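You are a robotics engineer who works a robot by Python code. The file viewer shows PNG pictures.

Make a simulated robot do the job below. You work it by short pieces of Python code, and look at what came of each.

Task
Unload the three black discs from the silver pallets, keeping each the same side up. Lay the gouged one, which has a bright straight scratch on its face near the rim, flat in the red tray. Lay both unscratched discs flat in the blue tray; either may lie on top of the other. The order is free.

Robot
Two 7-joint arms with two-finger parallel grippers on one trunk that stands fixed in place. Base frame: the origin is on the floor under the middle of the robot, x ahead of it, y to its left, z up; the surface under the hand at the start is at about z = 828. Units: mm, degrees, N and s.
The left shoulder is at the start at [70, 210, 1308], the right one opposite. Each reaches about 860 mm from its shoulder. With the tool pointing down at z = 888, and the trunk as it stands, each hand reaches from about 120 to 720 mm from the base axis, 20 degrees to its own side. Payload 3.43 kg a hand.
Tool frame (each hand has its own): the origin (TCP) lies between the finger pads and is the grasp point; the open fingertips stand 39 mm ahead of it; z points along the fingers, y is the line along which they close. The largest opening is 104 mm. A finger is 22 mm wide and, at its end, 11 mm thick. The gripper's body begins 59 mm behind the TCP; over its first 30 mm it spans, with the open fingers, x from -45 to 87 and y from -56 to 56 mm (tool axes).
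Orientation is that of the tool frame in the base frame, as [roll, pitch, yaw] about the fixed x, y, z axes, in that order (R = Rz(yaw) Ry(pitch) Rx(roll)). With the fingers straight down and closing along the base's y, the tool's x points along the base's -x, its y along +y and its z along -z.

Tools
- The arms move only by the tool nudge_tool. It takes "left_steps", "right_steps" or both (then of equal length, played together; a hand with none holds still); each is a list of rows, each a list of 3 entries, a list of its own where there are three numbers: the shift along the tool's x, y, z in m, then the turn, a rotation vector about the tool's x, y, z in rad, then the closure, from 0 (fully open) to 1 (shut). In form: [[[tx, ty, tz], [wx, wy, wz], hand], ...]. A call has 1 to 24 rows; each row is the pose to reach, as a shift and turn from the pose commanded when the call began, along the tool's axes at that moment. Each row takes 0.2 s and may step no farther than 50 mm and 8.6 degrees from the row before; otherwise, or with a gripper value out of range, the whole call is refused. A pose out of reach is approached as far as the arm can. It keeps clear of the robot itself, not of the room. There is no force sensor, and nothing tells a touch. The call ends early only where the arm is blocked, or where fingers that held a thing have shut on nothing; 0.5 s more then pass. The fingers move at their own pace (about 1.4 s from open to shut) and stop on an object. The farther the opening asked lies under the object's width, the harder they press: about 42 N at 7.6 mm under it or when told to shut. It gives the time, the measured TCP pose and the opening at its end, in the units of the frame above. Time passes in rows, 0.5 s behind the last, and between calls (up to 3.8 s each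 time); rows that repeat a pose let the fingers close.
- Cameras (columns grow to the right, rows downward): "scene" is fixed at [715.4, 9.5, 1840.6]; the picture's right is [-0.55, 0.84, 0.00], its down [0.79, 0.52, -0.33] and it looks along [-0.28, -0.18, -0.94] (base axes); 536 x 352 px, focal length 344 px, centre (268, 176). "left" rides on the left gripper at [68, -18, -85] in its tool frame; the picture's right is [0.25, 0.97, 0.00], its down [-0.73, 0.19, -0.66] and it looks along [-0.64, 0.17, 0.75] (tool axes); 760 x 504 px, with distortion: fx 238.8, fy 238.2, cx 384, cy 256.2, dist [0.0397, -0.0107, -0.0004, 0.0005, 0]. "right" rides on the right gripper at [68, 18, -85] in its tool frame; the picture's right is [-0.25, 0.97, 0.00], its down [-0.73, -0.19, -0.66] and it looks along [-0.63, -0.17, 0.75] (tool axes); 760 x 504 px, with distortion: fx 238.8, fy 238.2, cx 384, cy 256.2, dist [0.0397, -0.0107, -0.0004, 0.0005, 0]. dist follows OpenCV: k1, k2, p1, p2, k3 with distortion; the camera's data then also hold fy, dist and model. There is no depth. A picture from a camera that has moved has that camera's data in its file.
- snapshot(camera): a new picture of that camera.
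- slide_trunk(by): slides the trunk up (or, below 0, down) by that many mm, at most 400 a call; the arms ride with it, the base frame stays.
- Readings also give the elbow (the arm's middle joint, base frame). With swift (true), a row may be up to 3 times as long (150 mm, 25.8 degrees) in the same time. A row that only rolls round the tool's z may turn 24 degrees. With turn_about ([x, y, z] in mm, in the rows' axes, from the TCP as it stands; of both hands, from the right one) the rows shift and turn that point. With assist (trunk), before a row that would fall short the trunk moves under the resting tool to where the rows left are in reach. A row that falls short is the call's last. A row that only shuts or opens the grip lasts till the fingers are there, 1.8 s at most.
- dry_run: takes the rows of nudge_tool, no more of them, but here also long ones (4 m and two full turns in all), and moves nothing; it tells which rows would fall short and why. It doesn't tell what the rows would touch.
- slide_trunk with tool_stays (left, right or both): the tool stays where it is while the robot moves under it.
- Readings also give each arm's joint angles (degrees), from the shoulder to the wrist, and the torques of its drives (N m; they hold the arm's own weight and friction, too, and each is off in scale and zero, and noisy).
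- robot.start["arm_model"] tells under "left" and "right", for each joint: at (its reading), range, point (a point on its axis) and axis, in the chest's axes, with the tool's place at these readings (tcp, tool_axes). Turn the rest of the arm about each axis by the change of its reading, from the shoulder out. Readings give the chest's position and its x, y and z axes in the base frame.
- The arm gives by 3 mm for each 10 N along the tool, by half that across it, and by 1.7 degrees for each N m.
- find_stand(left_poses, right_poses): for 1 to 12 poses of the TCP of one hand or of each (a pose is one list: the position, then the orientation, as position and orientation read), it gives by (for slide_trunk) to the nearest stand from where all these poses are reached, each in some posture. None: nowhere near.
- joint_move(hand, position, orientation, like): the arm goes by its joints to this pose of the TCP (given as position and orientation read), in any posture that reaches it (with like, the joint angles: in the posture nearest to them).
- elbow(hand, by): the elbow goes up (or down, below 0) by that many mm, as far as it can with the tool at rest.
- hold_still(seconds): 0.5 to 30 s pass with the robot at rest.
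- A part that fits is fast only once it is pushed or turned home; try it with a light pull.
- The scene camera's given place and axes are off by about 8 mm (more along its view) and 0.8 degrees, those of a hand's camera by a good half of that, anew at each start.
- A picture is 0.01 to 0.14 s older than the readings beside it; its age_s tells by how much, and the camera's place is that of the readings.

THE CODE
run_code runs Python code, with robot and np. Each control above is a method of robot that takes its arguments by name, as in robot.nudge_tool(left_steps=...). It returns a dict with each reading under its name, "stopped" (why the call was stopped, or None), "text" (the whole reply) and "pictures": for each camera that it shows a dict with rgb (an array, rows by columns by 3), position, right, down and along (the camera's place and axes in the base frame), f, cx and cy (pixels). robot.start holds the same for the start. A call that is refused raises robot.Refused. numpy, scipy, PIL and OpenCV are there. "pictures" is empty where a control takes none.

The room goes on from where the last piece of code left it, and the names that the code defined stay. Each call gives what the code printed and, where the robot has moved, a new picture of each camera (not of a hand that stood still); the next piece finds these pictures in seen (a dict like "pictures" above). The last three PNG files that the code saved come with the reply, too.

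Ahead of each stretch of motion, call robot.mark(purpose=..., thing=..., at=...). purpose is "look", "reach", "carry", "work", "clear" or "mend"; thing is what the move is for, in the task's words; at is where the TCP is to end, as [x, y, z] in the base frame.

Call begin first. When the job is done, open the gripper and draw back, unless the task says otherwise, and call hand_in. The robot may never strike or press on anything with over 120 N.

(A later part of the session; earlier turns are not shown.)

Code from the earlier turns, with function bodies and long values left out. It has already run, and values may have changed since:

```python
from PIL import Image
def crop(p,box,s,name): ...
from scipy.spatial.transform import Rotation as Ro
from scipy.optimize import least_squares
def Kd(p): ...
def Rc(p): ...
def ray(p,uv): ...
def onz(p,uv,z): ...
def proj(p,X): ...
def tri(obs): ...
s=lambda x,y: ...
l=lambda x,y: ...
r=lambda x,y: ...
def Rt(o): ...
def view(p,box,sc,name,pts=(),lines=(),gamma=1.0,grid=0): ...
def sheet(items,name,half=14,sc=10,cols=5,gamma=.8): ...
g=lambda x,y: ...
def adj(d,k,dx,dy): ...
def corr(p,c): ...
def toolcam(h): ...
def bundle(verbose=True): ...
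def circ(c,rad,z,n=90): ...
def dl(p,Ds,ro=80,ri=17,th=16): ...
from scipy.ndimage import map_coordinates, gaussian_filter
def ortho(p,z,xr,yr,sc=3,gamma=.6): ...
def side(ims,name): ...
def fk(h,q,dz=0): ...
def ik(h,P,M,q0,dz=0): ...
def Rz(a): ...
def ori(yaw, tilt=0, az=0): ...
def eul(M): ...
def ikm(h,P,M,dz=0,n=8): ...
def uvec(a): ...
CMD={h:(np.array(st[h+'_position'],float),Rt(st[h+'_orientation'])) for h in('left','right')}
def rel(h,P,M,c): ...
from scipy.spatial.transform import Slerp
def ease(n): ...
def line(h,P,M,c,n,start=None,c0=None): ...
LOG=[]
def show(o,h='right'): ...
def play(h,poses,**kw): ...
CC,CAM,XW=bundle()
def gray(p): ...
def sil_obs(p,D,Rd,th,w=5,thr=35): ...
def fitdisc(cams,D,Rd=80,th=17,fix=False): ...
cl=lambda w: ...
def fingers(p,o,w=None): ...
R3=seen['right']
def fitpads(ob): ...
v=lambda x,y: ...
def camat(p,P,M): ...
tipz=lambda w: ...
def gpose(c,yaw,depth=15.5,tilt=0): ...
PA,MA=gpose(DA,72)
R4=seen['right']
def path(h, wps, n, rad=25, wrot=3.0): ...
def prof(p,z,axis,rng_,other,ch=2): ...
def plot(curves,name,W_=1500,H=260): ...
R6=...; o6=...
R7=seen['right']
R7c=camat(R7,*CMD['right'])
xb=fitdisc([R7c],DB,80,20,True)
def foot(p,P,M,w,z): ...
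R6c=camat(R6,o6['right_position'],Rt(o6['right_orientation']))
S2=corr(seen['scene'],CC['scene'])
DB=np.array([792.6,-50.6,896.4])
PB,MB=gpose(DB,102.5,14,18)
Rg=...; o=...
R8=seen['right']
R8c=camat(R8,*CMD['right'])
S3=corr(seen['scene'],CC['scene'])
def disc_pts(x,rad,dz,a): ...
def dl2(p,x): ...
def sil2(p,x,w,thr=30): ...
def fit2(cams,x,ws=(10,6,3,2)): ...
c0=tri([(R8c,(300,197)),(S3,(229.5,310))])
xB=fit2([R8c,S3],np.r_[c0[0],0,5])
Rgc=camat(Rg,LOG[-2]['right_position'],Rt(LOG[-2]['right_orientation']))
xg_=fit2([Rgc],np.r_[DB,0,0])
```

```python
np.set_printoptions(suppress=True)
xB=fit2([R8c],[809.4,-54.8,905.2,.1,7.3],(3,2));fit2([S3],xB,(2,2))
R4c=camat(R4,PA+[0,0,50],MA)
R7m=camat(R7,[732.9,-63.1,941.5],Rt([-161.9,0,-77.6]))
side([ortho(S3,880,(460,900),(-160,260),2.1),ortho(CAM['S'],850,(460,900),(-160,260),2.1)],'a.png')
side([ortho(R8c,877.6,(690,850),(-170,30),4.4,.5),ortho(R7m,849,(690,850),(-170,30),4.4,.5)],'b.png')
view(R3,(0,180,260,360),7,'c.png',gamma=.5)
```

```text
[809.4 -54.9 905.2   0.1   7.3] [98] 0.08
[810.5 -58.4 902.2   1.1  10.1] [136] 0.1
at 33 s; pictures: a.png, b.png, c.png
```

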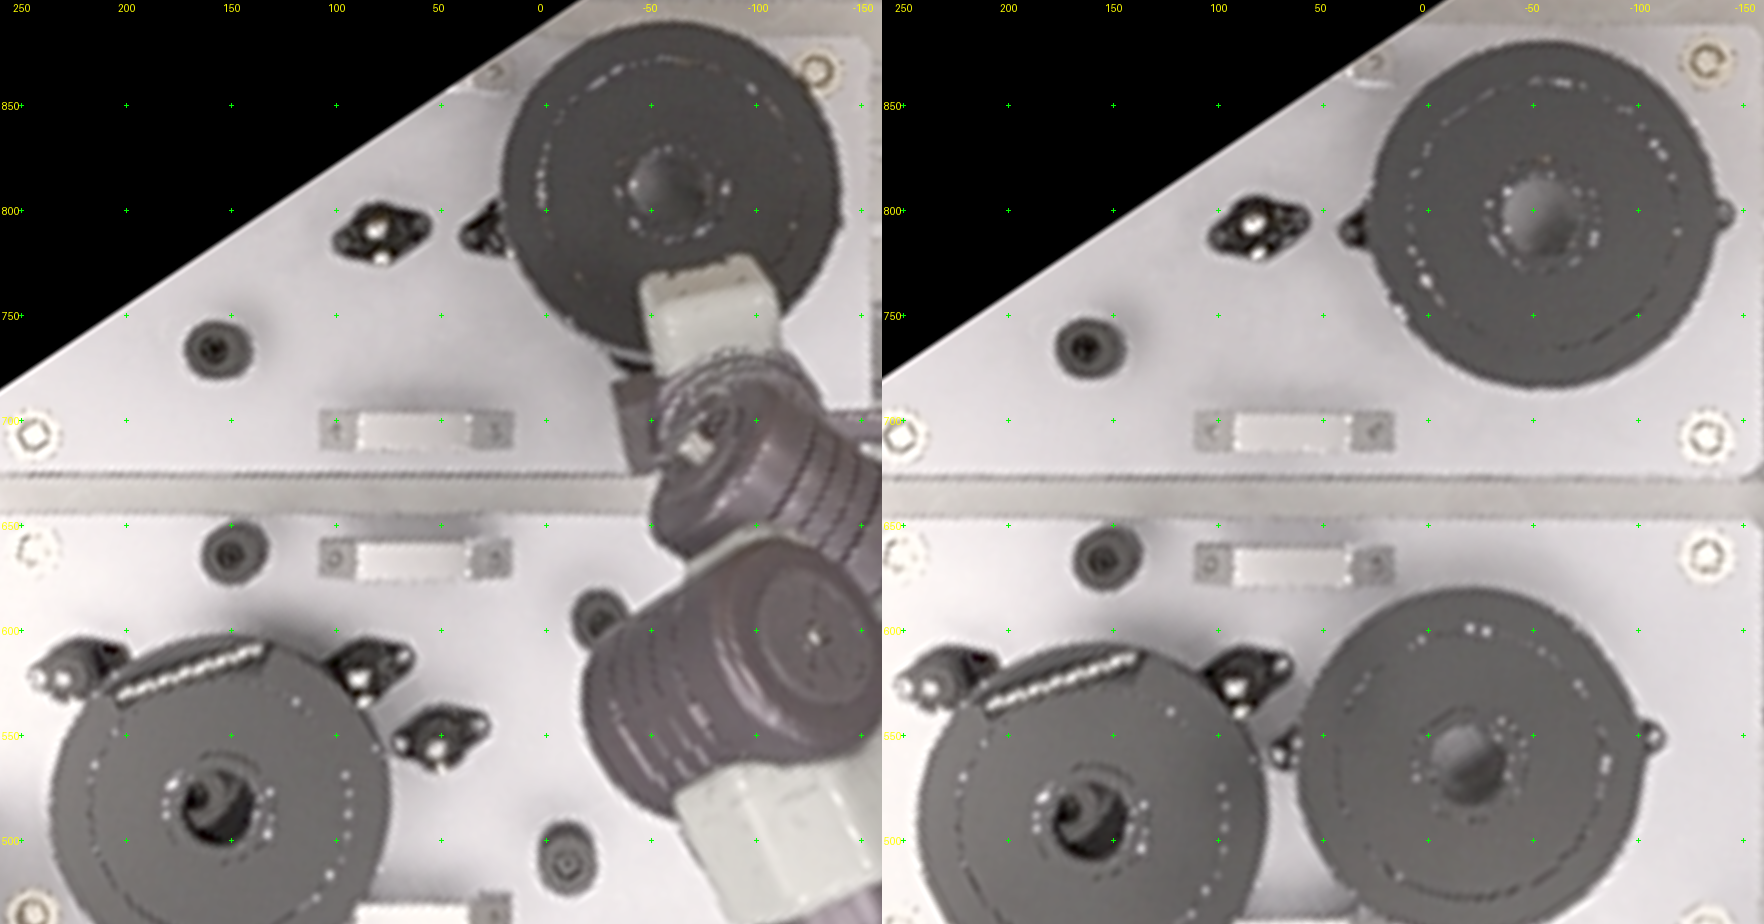

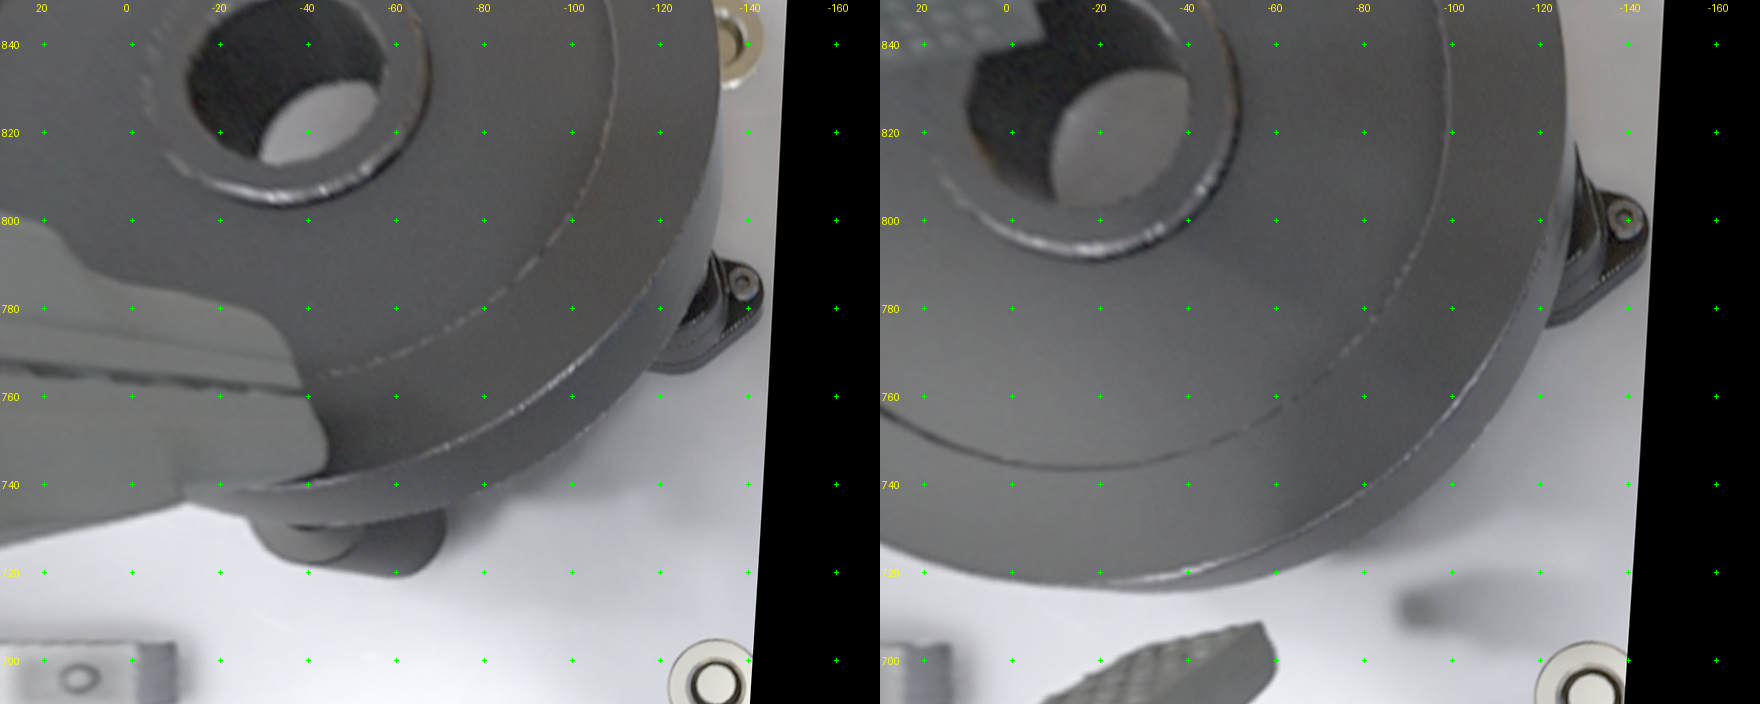

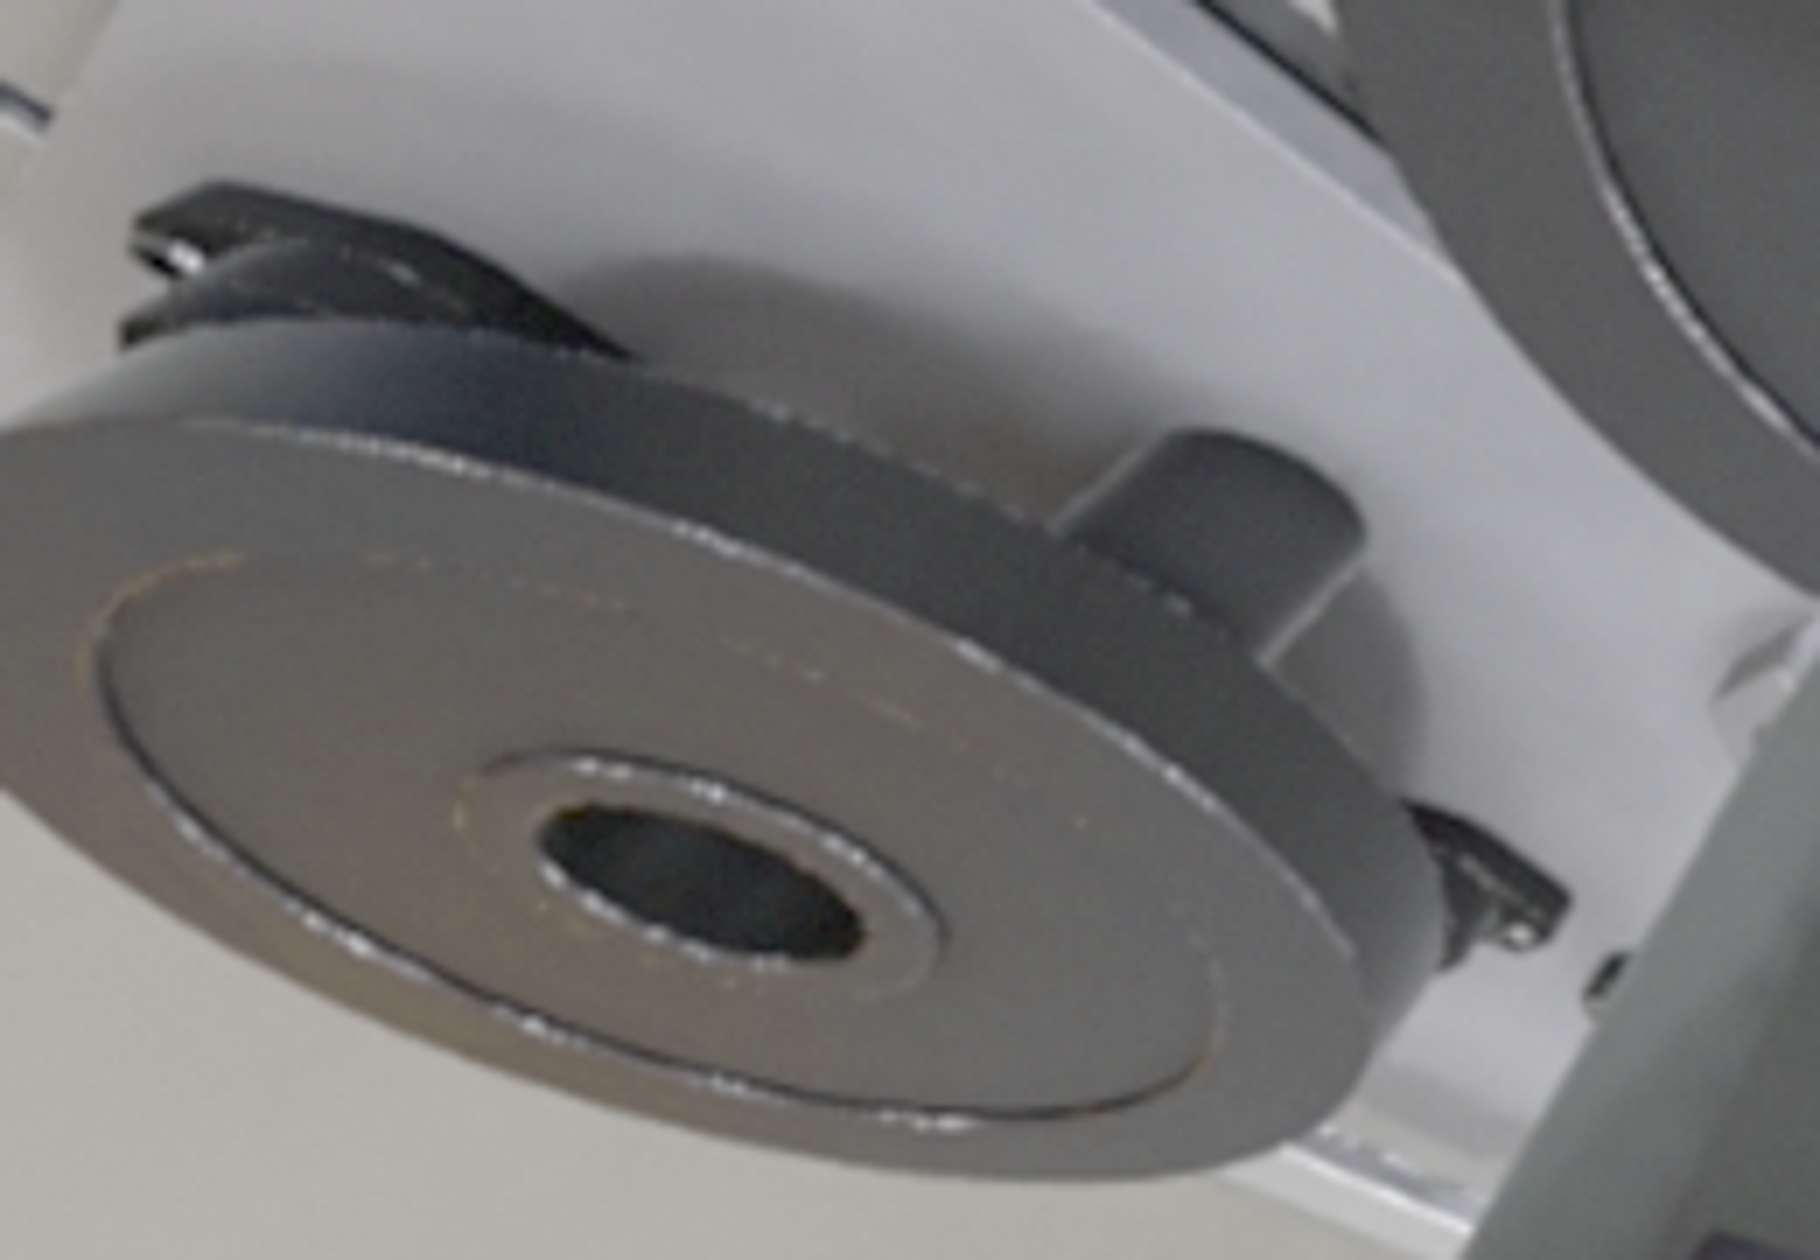

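```python
def hook(c,tilt,w=85,depth=16,gap=0,yaw=102.5,kz=None):
    az=yaw-90;M=ori(yaw,tilt,az)
    K=np.array(c,float)-(14.4-gap)*uvec(az)
    return K-M@np.array([0,-w/2,tipz(w)-depth]),M
for tilt in(21,22,23,24):
    H0=hook((809.4,-54.9,907),tilt,gap=5.5)
    print(tilt,H0[0].round(1),robot.dry_run(right_steps=[rel('right',H0[0]-H0[1][:,2]*45,H0[1],.2),rel('right',*H0,.2)])['text'])
H0=hook((809.4,-54.9,907),23,gap=5.5)
for c,tilts in(((784.5,-55.5,905.5),(14,15,16,17)),((765,-51,901.5),(8,9,10,11,12))):
  for tilt in tilts:
    H1=hook(c,tilt)
    print(c,tilt,H1[0].round(1),robot.dry_run(right_steps=[rel('right',H0[0]-H0[1][:,2]*45,H0[1],.2),rel('right',*H0,.2),rel('right',*H1,.2)])['text'][:120])
```

```text
21 [755.2 -66.9 910. ] every row is in reach
22 [755.1 -66.9 909.1] every row is in reach
23 [755.1 -66.9 908.3] every row is in reach
24 [755.1 -66.9 907.5] every row is in reach
(784.5, -55.5, 905.5) 14 [725.6 -68.6 914.1] every row is in reach
(784.5, -55.5, 905.5) 15 [725.4 -68.6 913.3] every row is in reach
(784.5, -55.5, 905.5) 16 [725.3 -68.6 912.5] every row is in reach
(784.5, -55.5, 905.5) 17 [725.2 -68.6 911.7] every row is in reach
(765, -51, 901.5) 8 [707.2 -63.8 914.9] every row is in reach
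(765, -51, 901.5) 9 [707.  -63.9 914.1] every row is in reach
(765, -51, 901.5) 10 [706.8 -63.9 913.3] every row is in reach
(765, -51, 901.5) 11 [706.6 -64.  912.5] every row is in reach
(765, -51, 901.5) 12 [706.4 -64.  911.7] every row is in reach
at 33 s; pictures: scene
```

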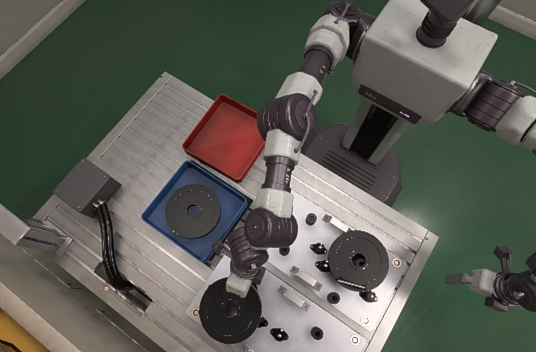

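```python
H0=hook((809.4,-54.9,907),22,gap=5.5);c=cl(85)
robot.mark(purpose='mend',thing='unscratched black disc that slipped on the far pallet',at=list(H0[0]))
hv=H0[0]-H0[1][:,2]*54
ps=line('right',hv,H0[1],c,5)
ps+=line('right',H0[0],H0[1],c,8,start=(hv,H0[1]))
print([p[0].round().tolist() for p in ps])
o=play('right',ps)
```

```text
[[734.0, -65.0, 948.0], [734.0, -67.0, 951.0], [735.0, -69.0, 955.0], [735.0, -71.0, 958.0], [735.0, -71.0, 959.0], [737.0, -71.0, 956.0], [739.0, -70.0, 950.0], [742.0, -70.0, 941.0], [746.0, -69.0, 933.0], [749.0, -68.0, 925.0], [752.0, -68.0, 917.0], [754.0, -67.0, 912.0], [755.0, -67.0, 909.0]]
stopped None t 35.8
  position [755.6, -67.5, 908.4]
  orientation [-158.1, -0.1, -77.4]
  gripper_width 84.6
  joint angles [101.7, -5.3, -132.7, 32.1, -51.8, 30.7, 40.2]
  joint torques [27.02, 0.97, 2.74, -5.3, 0.64, -0.36, 0.14]
  elbow [415.2, -152.1, 1169.1]
  chest [5.1, 2.3, 1118.7] err [ 0.5 -0.6 -0.7] [-0.12  0.08  0.1 ]
at 36 s; pictures: scene, right
```

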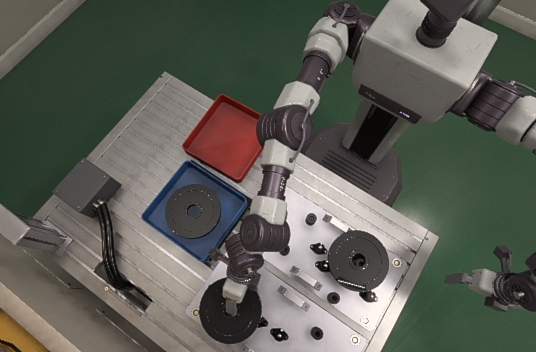

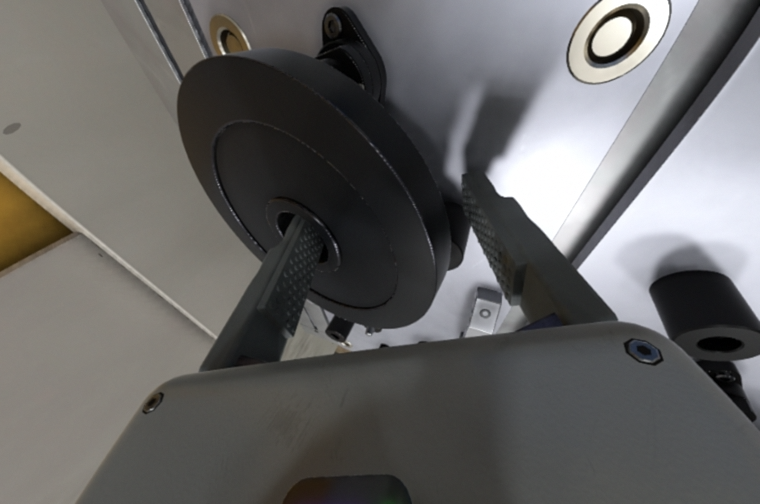

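```python
R9=seen['right']
x9=fit2([camat(R9,*CMD['right'])],xB,(6,3,2));fit2([camat(R9,o['right_position'],Rt(o['right_orientation']))],xB,(6,3,2))
if np.linalg.norm(x9[:3]-xB[:3])<4:
    Hm=hook((797,-57.3,907),19);H1=hook((784.5,-56.5,905.5),15.5)
    robot.mark(purpose='mend',thing='unscratched black disc that slipped on the far pallet',at=list(H1[0]))
    o=play('right',path('right',[(*Hm,c),(*H1,c)],7,rad=5))
    R10=robot.snapshot(camera='right')['pictures']['right']
```

```text
[809.  -55.1 905.3   0.1   7.1] [100] 0.08
[809.5 -55.6 904.4  -0.1   7.2] [100] 0.09
stopped None t 37.4
  position [725.9, -71.4, 913.5]
  orientation [-164.4, 0.0, -77.7]
  gripper_width 85.3
  joint angles [103.9, -5.1, -132.5, 35.2, -57.8, 34.5, 39.3]
  joint torques [25.09, 0.69, 2.4, -4.55, 0.22, 0.21, 0.09]
  elbow [414.6, -154.4, 1181.2]
  chest [5.0, 2.3, 1118.8] err [ 0.5 -1.8  0.6] [ 0.02 -0.1  -0.2 ]
at 37 s; pictures: scene, right
```

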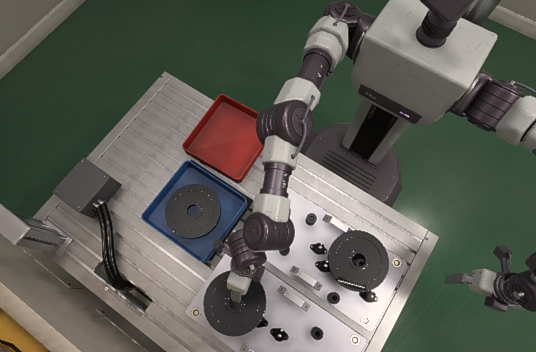

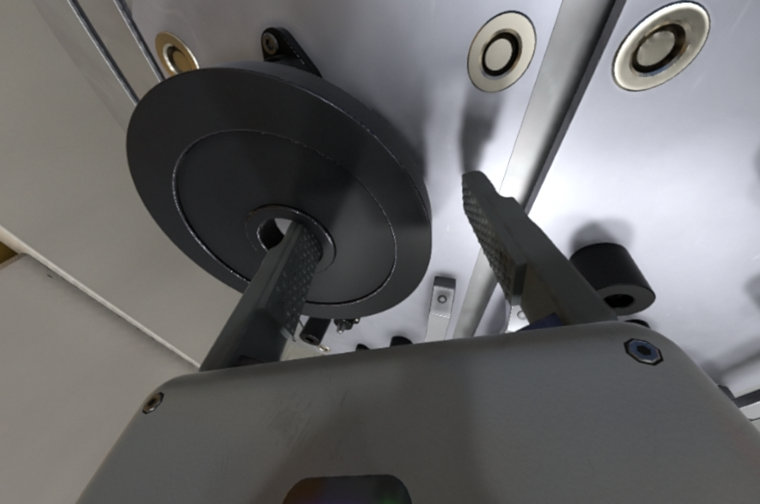

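```python
R10=seen['right'];R10c=camat(R10,*CMD['right'])
x10=fit2([R10c],[784,-57,905,0,-7],(14,10,6,3,2));fit2([camat(R10,o['right_position'],Rt(o['right_orientation']))],x10,(6,3,2))
view(R10c,(100,0,560,350),4,'a.png',lines=dl2(R10c,x10),gamma=.5)
```

```text
[785.3 -55.  905.2   0.   -7.3] [108] 0.05
[785.9 -57.  905.9  -0.   -7.4] [108] 0.05
at 37 s; pictures: a.png
```

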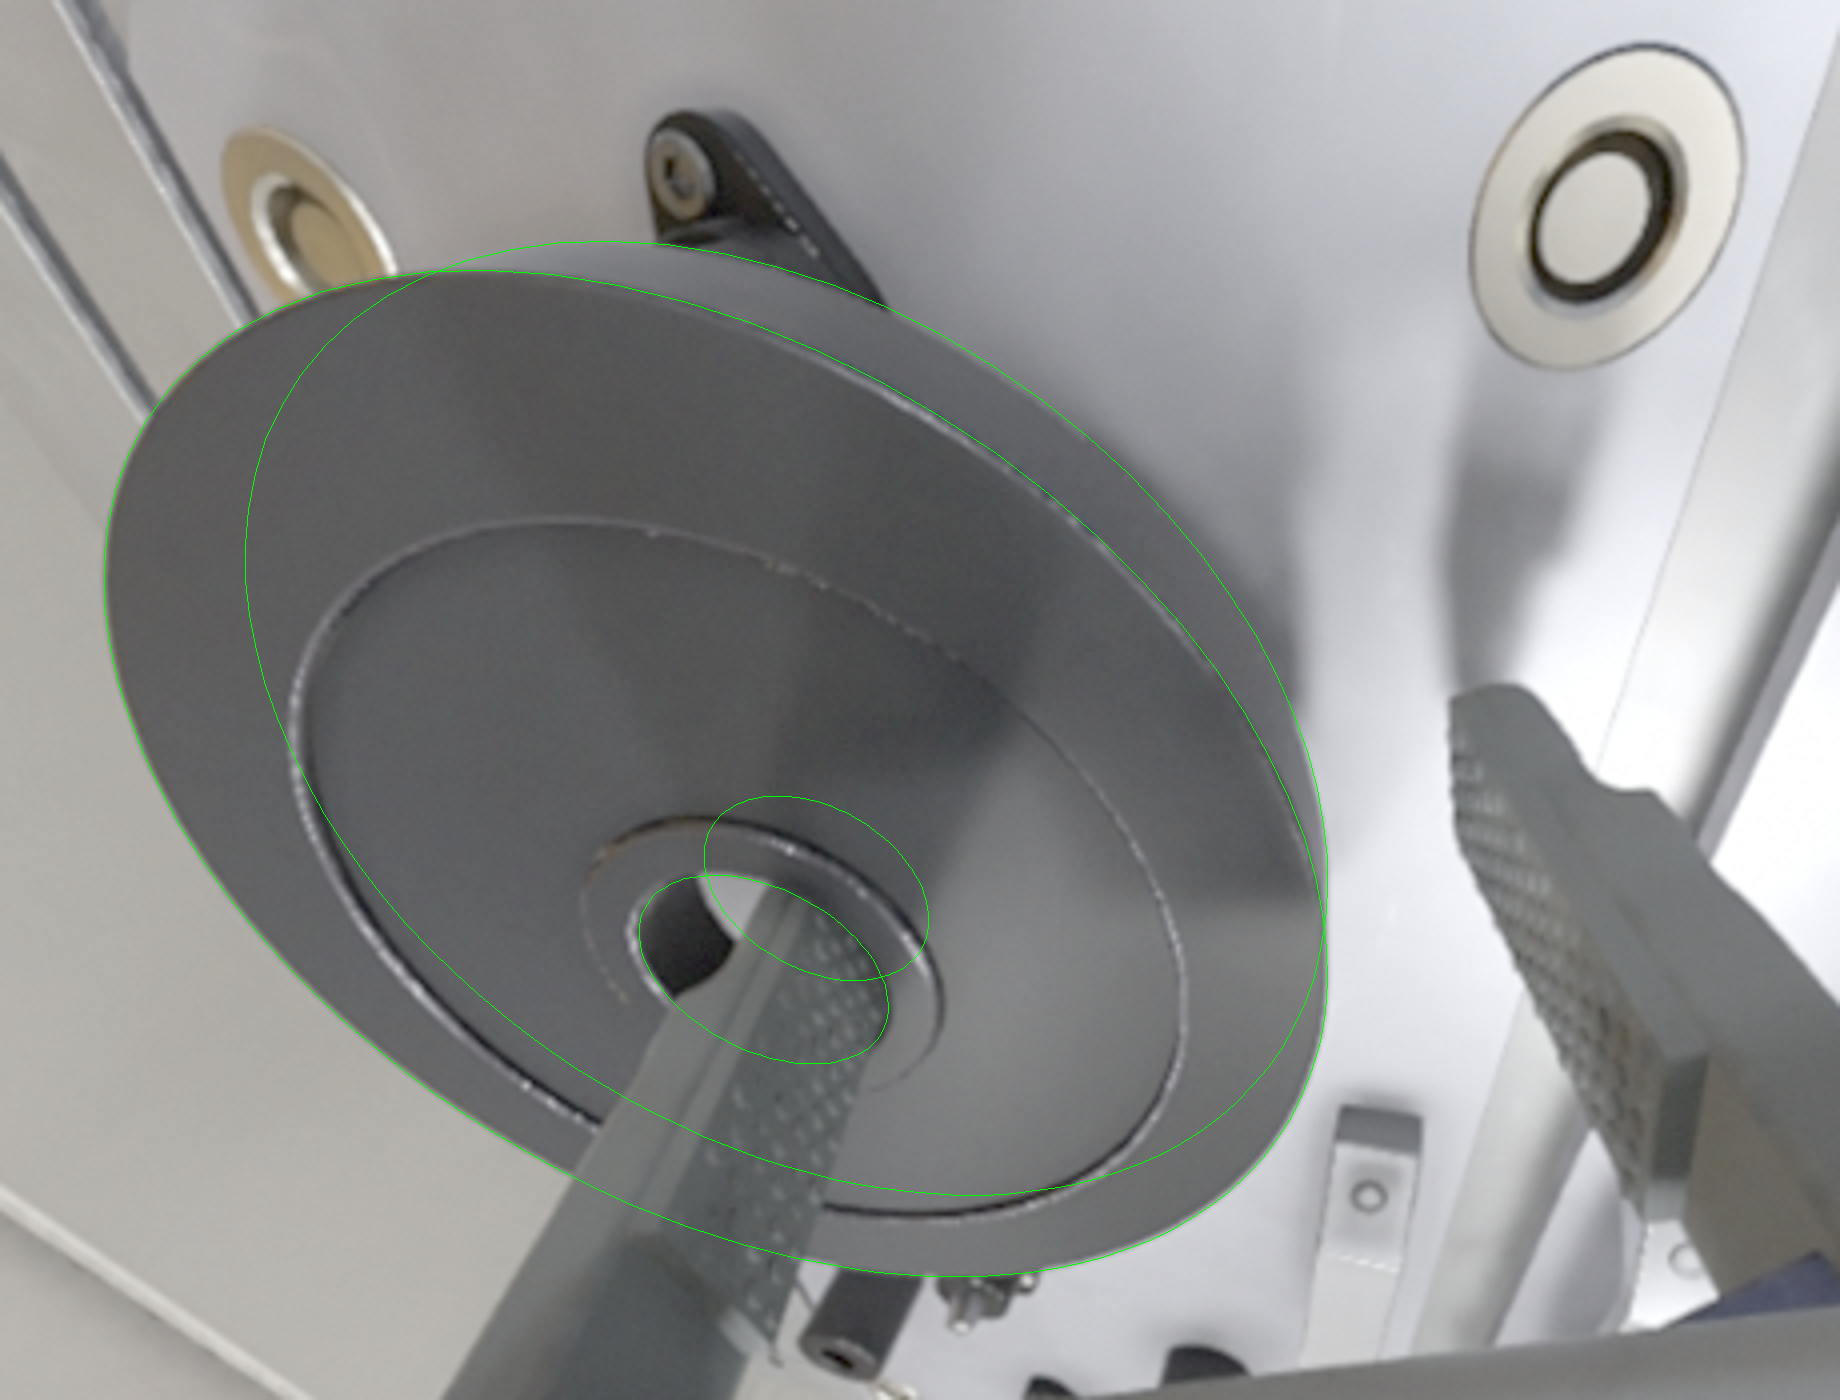

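```python
def sq(cx,cy,tilt,depth=17):
    cz=905.2-(785.3-cx)*.128
    M=ori(100,tilt,2);Md=ori(100,7.3,0)
    K=np.array([cx,cy,cz])+14.6*Md[:,1]
    return K-M@np.array([0,-33,tipz(66)-depth]),M
for cx in(763,765,767):
  for tilt in(7.5,8.5,9.5,10.5):
    G2=sq(cx,-52,tilt)
    print(cx,tilt,G2[0].round(1),robot.dry_run(right_steps=[rel('right',*G2,.2),rel('right',G2[0]+[-6,-1,25],G2[1],.2)])['text'][:130])
```

```text
763 7.5 [714.6 -60.3 911.1] right hand would fall short: row 1, 2 (row 1: joint 3 at its end (1 is at the shoulder); short by 6.0 mm and 4.0 degrees; another 
763 8.5 [714.4 -60.3 910.5] right hand would fall short: row 1, 2 (row 1: joint 3 at its end (1 is at the shoulder); short by 5.0 mm and 3.0 degrees; another 
763 9.5 [714.2 -60.3 909.9] right hand would fall short: row 1 (row 1: joint 3 at its end (1 is at the shoulder); short by 4.0 mm and 2.0 degrees; another pos
763 10.5 [714.1 -60.3 909.3] every row is in reach
765 7.5 [716.6 -60.3 911.4] right hand would fall short: row 1, 2 (row 1: joint 3 at its end (1 is at the shoulder); short by 5.0 mm and 4.0 degrees; another 
765 8.5 [716.4 -60.3 910.7] right hand would fall short: row 1, 2 (row 1: joint 3 at its end (1 is at the shoulder); short by 6.0 mm and 3.0 degrees; another 
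765 9.5 [716.2 -60.3 910.1] right hand would fall short: row 1 (row 1: joint 3 at its end (1 is at the shoulder); short by 4.0 mm and 2.0 degrees; another pos
765 10.5 [716.1 -60.3 909.5] every row is in reach
767 7.5 [718.6 -60.3 911.6] right hand would fall short: row 1, 2 (row 1: joint 3 at its end (1 is at the shoulder); short by 6.0 mm and 5.0 degrees; another 
767 8.5 [718.4 -60.3 911. ] right hand would fall short: row 1, 2 (row 1: joint 3 at its end (1 is at the shoulder); short by 4.0 mm and 3.0 degrees; another 
767 9.5 [718.2 -60.3 910.4] right hand would fall short: row 1, 2 (row 1: joint 3 at its end (1 is at the shoulder); short by 5.0 mm and 3.0 degrees; another 
767 10.5 [718.1 -60.3 909.8] every row is in reach
at 37 s; pictures: scene
```

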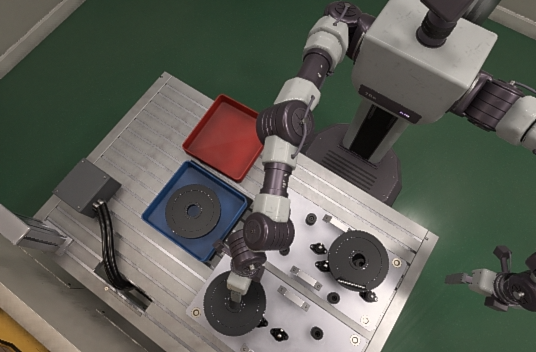

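```python
G2=sq(764,-51.5,10.6,16.5)
robot.mark(purpose='mend',thing='unscratched black disc that slipped on the far pallet',at=list(G2[0]))
mid=(G2[0]+[1.5,-4,1],Slerp([0,1],Ro.from_matrix([CMD['right'][1],G2[1]]))(.6).as_matrix())
ps=path('right',[(*mid,c),(*G2,c)],5,rad=4)
dr=robot.dry_run(right_steps=[rel('right',*p) for p in ps])['text'];print(dr)
if 'every row' in dr:
    o=play('right',ps)
    if not o['stopped']:
        o=play('right',[(*G2,cl(79)),(*G2,cl(73)),(*G2,cl(67)),(*G2,1.0)])
    R11=robot.snapshot(camera='right')['pictures']['right'];R11c=camat(R11,*CMD['right'])
    x11=fit2([R11c],[764,-51.5,902.5,0,-8],(14,10,6,3,2))
    view(R11c,(100,0,560,350),4,'a.png',lines=dl2(R11c,x11),gamma=.5)
```

```text
every row is in reach
stopped None t 38.9
  position [714.1, -59.6, 909.4]
  orientation [-169.4, -1.5, -80.0]
  gripper_width 85.3
  joint angles [102.7, -12.0, -145.1, 28.3, -56.7, 47.8, 44.6]
  joint torques [26.02, 1.32, 1.72, -5.51, 0.28, 0.27, 0.12]
  elbow [411.0, -121.7, 1168.0]
  chest [5.5, 2.4, 1117.6] err [-0.9  0.2 -0.4] [-0.02 -0.11  0.14]
stopped None t 40.8
  position [714.4, -60.2, 908.5]
  orientation [-169.6, -1.3, -80.3]
  gripper_width 66.5
  joint angles [102.5, -12.1, -146.0, 27.6, -56.3, 49.0, 44.8]
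  joint torques [25.67, 1.63, 0.89, -6.49, 0.56, -0.33, 0.17]
  elbow [409.2, -116.7, 1168.6]
  chest [3.7, 1.7, 1118.1] err [-0.6 -0.4 -1.3] [ 0.15  0.13 -0.17]
[764.2 -50.2 903.2  -0.2  -7.4] [120] 0.1
at 41 s; pictures: scene, right, a.png
```

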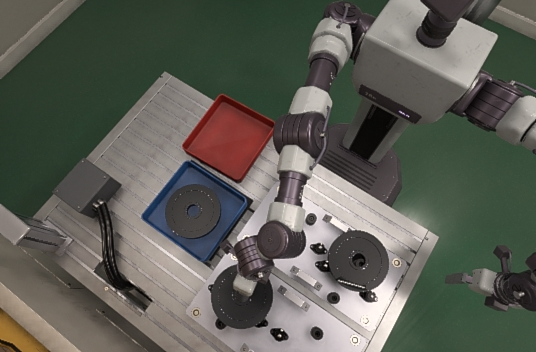

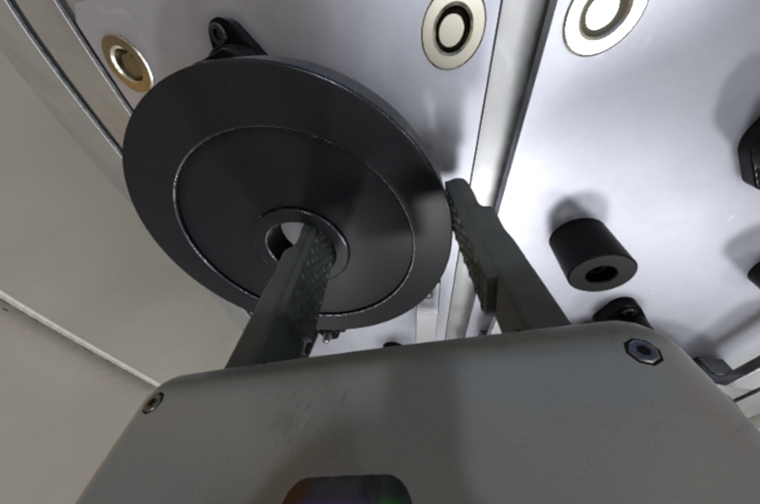

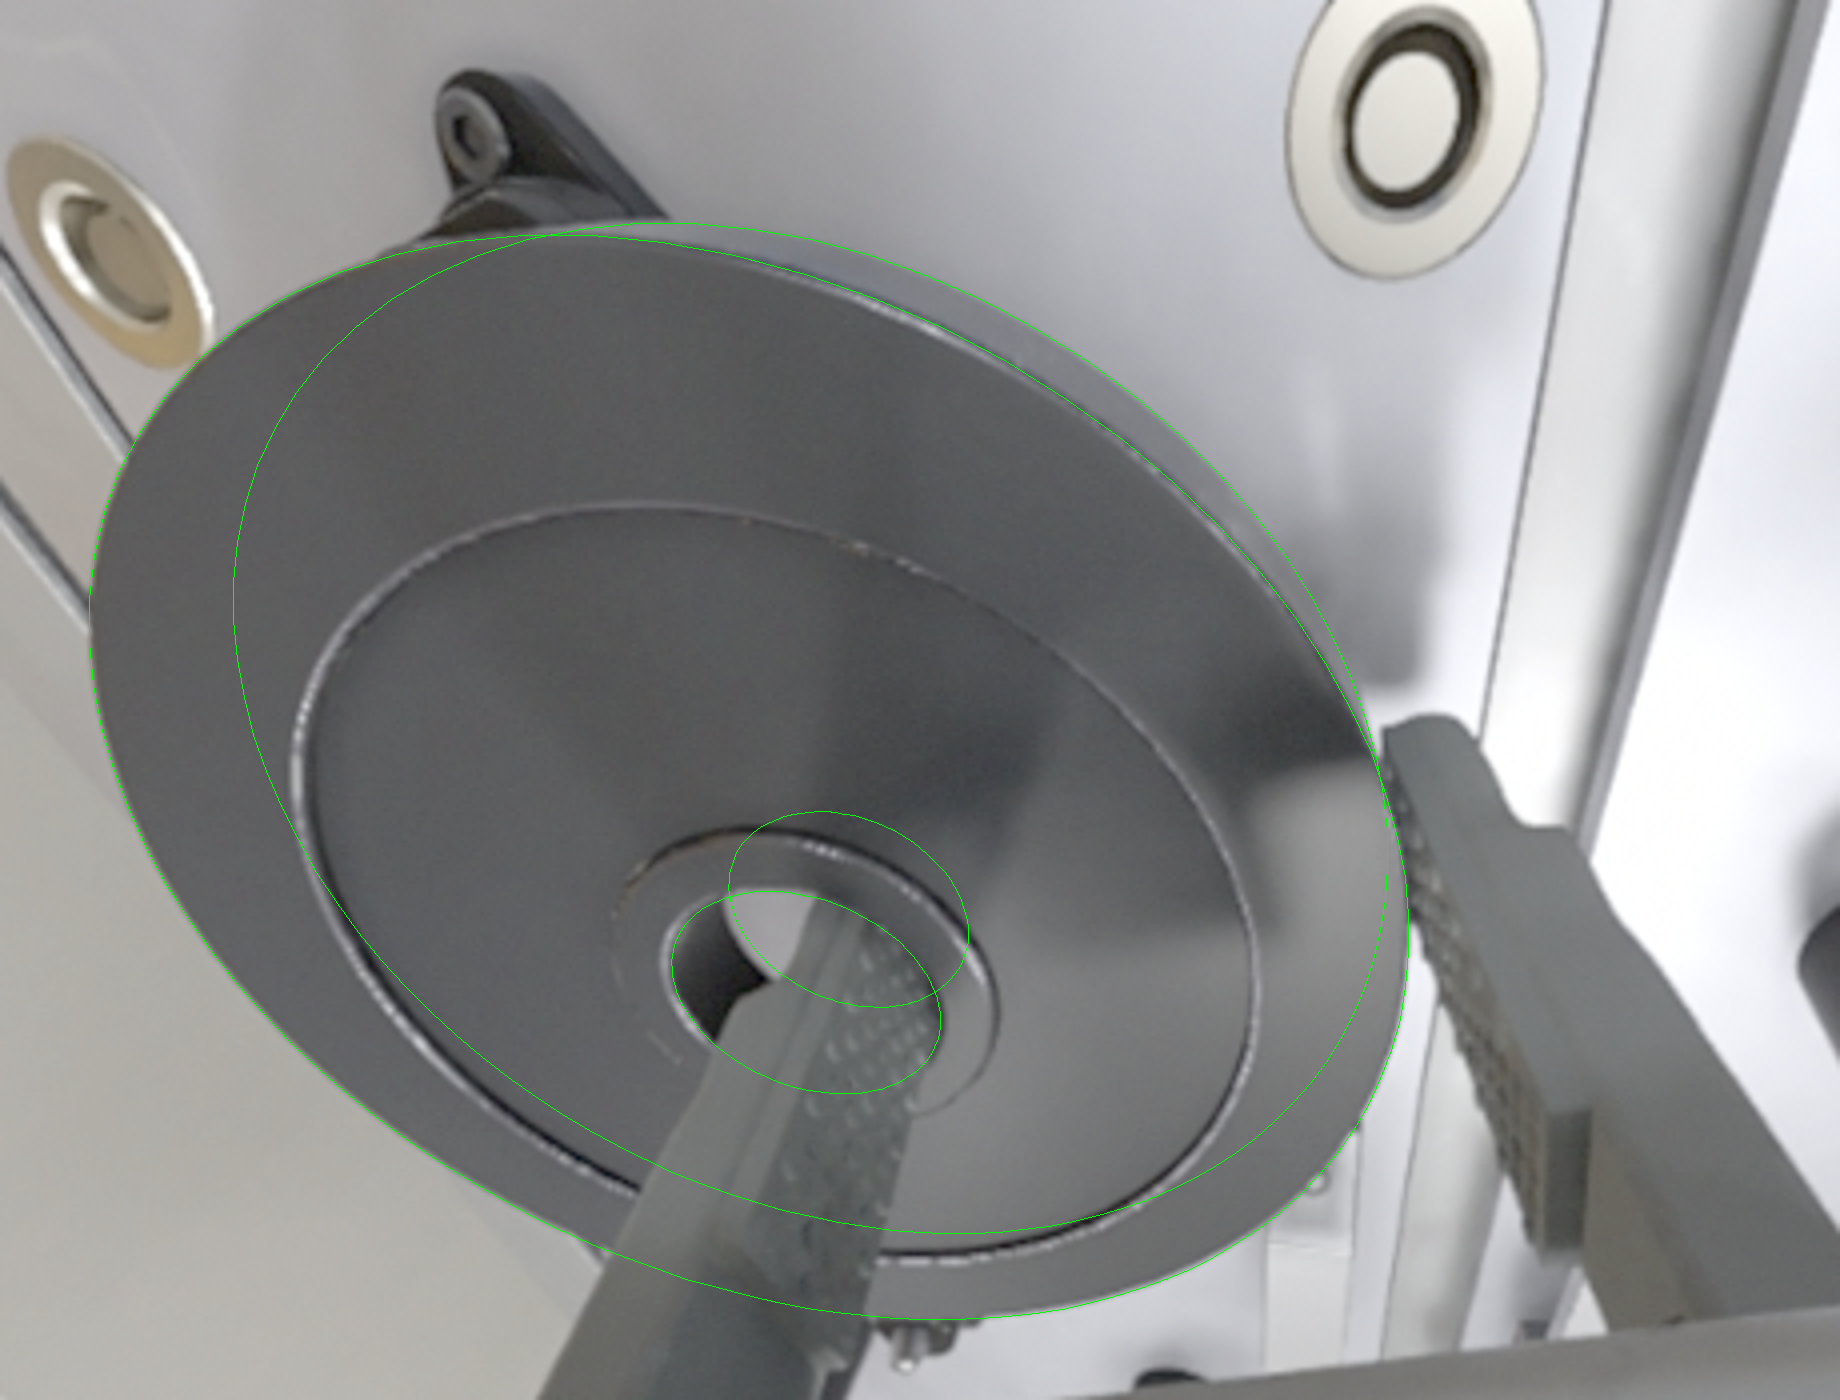

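```python
def inhand(img,x0=None):
    M0=ori(90);cam=camat(img,np.zeros(3),M0)
    x=fit2([cam],[47.6,1,-16,0,2] if x0 is None else x0,(10,6,3,2))
    return x,M0.T@x[:3],M0.T@Ro.from_rotvec(np.radians([x[3],x[4],0])).as_matrix()[:,2]
h0=inhand(R11)
robot.mark(purpose='carry',thing='second unscratched black disc to the blue tray',at=[618,-273,903])
o=play('right',line('right',G2[0]+[-3,-.5,10],G2[1],1.0,4))
R12=robot.snapshot(camera='right')['pictures']['right'];h1=inhand(R12)
```

```text
[ 48.2   1.3 -15.6  -0.    3.3] [120] 0.09
stopped None t 43.3
  position [711.1, -59.5, 919.6]
  orientation [-169.7, -1.5, -80.3]
  gripper_width 66.5
  joint angles [104.7, -11.2, -144.2, 31.2, -57.0, 47.5, 45.3]
  joint torques [33.39, 2.77, 0.98, -9.0, 0.62, -0.76, 0.13]
  elbow [408.8, -120.2, 1182.3]
  chest [6.4, 2.8, 1118.7] err [-0.9  0.8 -0.2] [-0.07  0.19 -0.17]
[ 48.2   1.3 -15.5   0.2   3.2] [135] 0.1
at 43 s; pictures: scene, right
```

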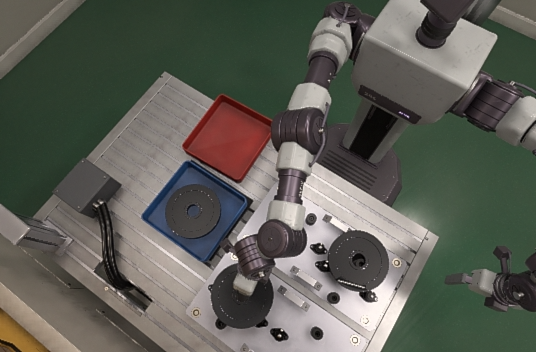

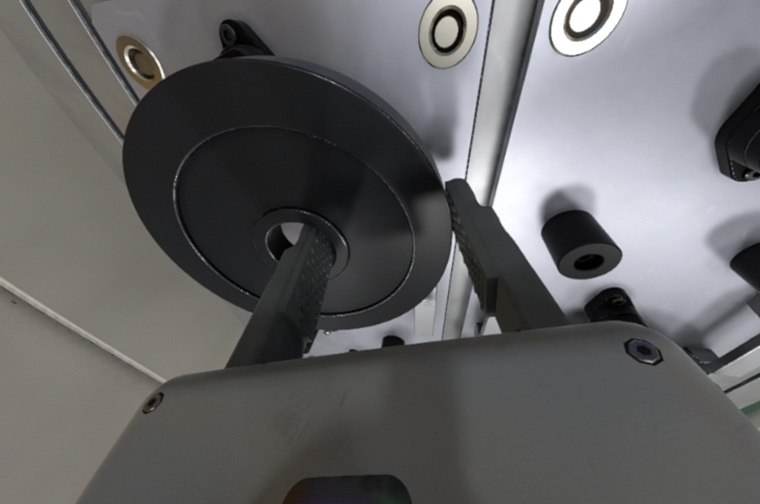

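```python
xh_,inB,nB=h1
M_=ori(58);n=M_@nB
MBp=Ro.from_rotvec(np.cross(n,[0,0,1])).as_matrix()@M_
cB=np.array([656,-306,887.6])+5*uvec(148)
PBp=cB-MBp@inB;print(PBp,(MBp@nB).round(4))
robot.mark(purpose='carry',thing='second unscratched black disc to the blue tray',at=list(PBp))
ps=path('right',[(np.array([699,-68,962.]),G2[1],1,1.5),(np.r_[PBp[:2],957],MBp,1),(PBp+[0,0,12],MBp,1,1.8),(PBp,MBp,1,4)],21,rad=30)
print([p[0].round().tolist() for p in ps])
dr=robot.dry_run(right_steps=[rel('right',*p) for p in ps])['text'];print(dr)
if 'every row' in dr:
    o=play('right',ps)
    R13=robot.snapshot(camera='right')['pictures']['right']
    a=(gray(R12)/255)**.5*255;b=(gray(R13)/255)**.5*255
    Image.fromarray(np.dstack([a,b,b]).astype('uint8')).crop((100,30,520,360)).resize((1260,990),Image.BICUBIC).save('a.png')
```

```text
[ 609.59781752 -278.43014321  900.43715646] [ 0. -0.  1.]
[[710.0, -61.0, 925.0], [707.0, -63.0, 936.0], [702.0, -67.0, 949.0], [696.0, -76.0, 958.0], [689.0, -92.0, 961.0], [680.0, -112.0, 961.0], [672.0, -132.0, 960.0], [663.0, -153.0, 960.0], [654.0, -173.0, 960.0], [646.0, -193.0, 959.0], [637.0, -214.0, 959.0], [629.0, -234.0, 958.0], [620.0, -254.0, 957.0], [614.0, -269.0, 954.0], [610.0, -277.0, 946.0], [610.0, -278.0, 935.0], [610.0, -278.0, 923.0], [610.0, -278.0, 913.0], [610.0, -278.0, 906.0], [610.0, -278.0, 902.0], [610.0, -278.0, 900.0]]
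every row is in reach
stopped None t 47.8
  position [610.3, -279.1, 901.9]
  orientation [-176.5, -0.2, -122.2]
  gripper_width 66.5
  joint angles [111.4, 28.1, -124.4, 73.0, -71.5, 21.2, 75.7]
  joint torques [26.37, -1.69, 7.49, -3.79, 0.37, -0.55, 0.18]
  elbow [377.7, -358.0, 1218.9]
  chest [5.4, 0.5, 1116.4] err [ 0.7 -0.7  1.5] [-0.19 -0.25 -0.19]
at 48 s; pictures: scene, right, a.png
```

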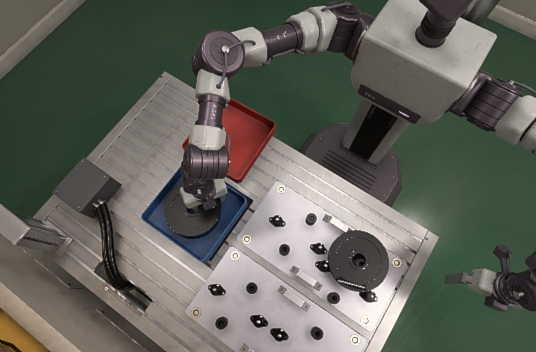

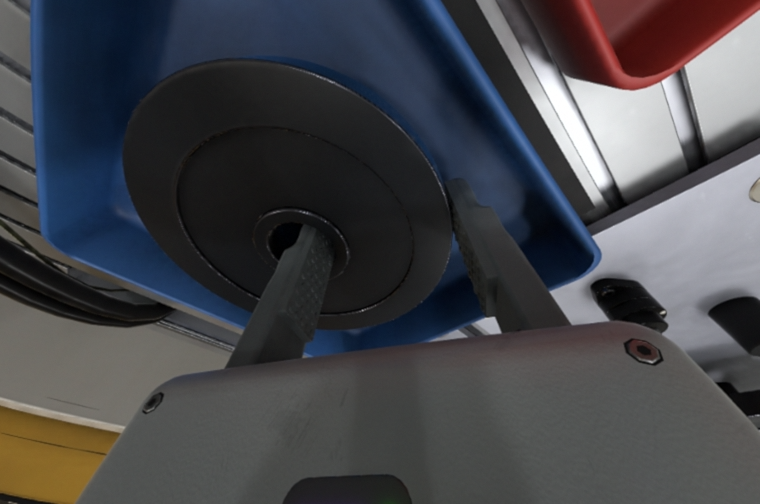

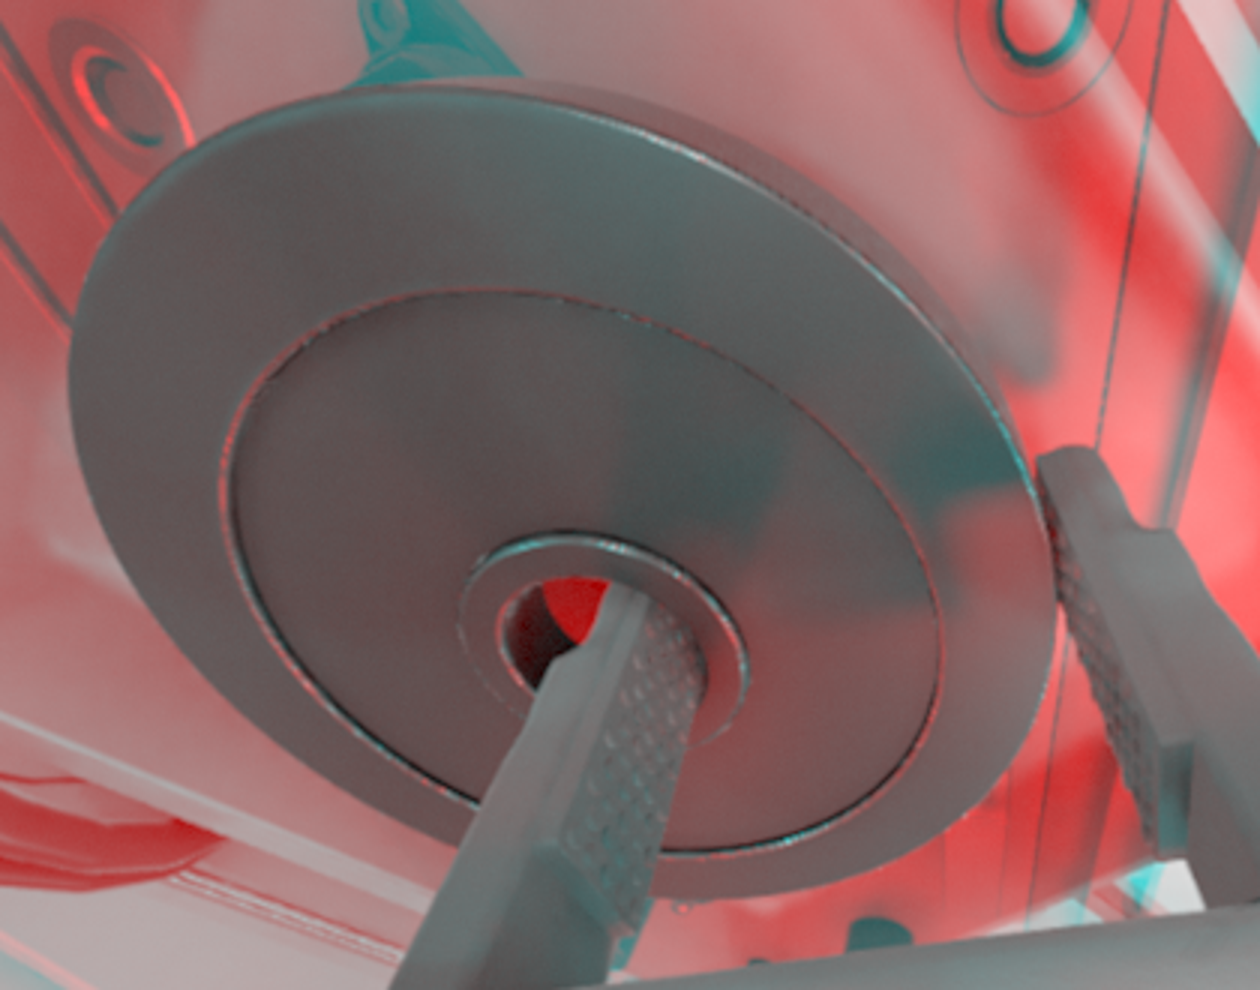

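```python
R13c=camat(R13,o['right_position'],Rt(o['right_orientation']))
DG=np.array([519.7,154.4,897.2])
def gp(c,yaw,depth=15.7):
    M=ori(yaw);return np.array(c)-M@np.array([-.6,-47.6,tipz(65.8)-depth]),M
PG,MG=gp(DG,112);PR,MR=gp([406,-362,853],50);c=cl(80)
ps=path('right',[(PBp-MBp[:,2]*78,MBp,c,1.3),(PG+[0,0,62],MG,c),(PG+[0,0,34],MG,c,1.5)],17,rad=35)
print([p[0].round().tolist() for p in ps])
dr=robot.dry_run(right_steps=[rel('right',*p) for p in ps]+[rel('right',PG,MG,c),rel('right',PG+[0,0,55],MG,c),rel('right',PR+[0,0,90],MR,c),rel('right',PR,MR,c)])['text'];print(dr)
if 'every row' in dr:
    robot.mark(purpose='clear',thing='second unscratched black disc in the blue tray',at=list(PBp+[0,0,78]))
    o=play('right',[(PBp,MBp,c)])
    if o['right_gripper_width']>76 and not o['stopped']:
        robot.mark(purpose='reach',thing='gouged black disc',at=list(PG))
        o=play('right',ps)
```

```text
[[609.0, -278.0, 912.0], [608.0, -277.0, 935.0], [606.0, -274.0, 963.0], [600.0, -255.0, 977.0], [589.0, -221.0, 978.0], [577.0, -185.0, 978.0], [566.0, -149.0, 977.0], [554.0, -113.0, 977.0], [543.0, -77.0, 977.0], [532.0, -41.0, 977.0], [520.0, -4.0, 976.0], [509.0, 32.0, 976.0], [497.0, 68.0, 976.0], [486.0, 104.0, 976.0], [478.0, 129.0, 968.0], [476.0, 136.0, 956.0], [476.0, 136.0, 947.0]]
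every row is in reach
stopped None t 49.0
  position [610.1, -278.9, 900.1]
  orientation [-176.7, 0.0, -122.2]
  gripper_width 79.9
  joint angles [111.2, 28.1, -124.5, 72.3, -71.5, 21.7, 75.1]
  joint torques [22.85, -2.27, 5.7, -3.53, 0.07, 0.07, 0.11]
  elbow [379.3, -353.1, 1220.5]
  chest [4.0, 1.0, 1117.3] err [ 0.5 -0.5 -0.3] [ 0.09 -0.18 -0.2 ]
stopped None t 52.8
  position [476.3, 135.6, 947.0]
  orientation [-179.8, -0.3, -68.1]
  gripper_width 79.9
  joint angles [118.9, -17.0, -112.5, 75.1, -66.3, 33.9, 72.0]
  joint torques [19.4, 6.71, 5.47, -3.88, 0.13, -0.05, 0.18]
  elbow [367.6, -81.3, 1265.5]
  chest [5.2, 2.8, 1118.5] err [ 0.5 -0.4 -0.4] [-0.2 -0.3 -0.1]
at 53 s; pictures: scene, right
```

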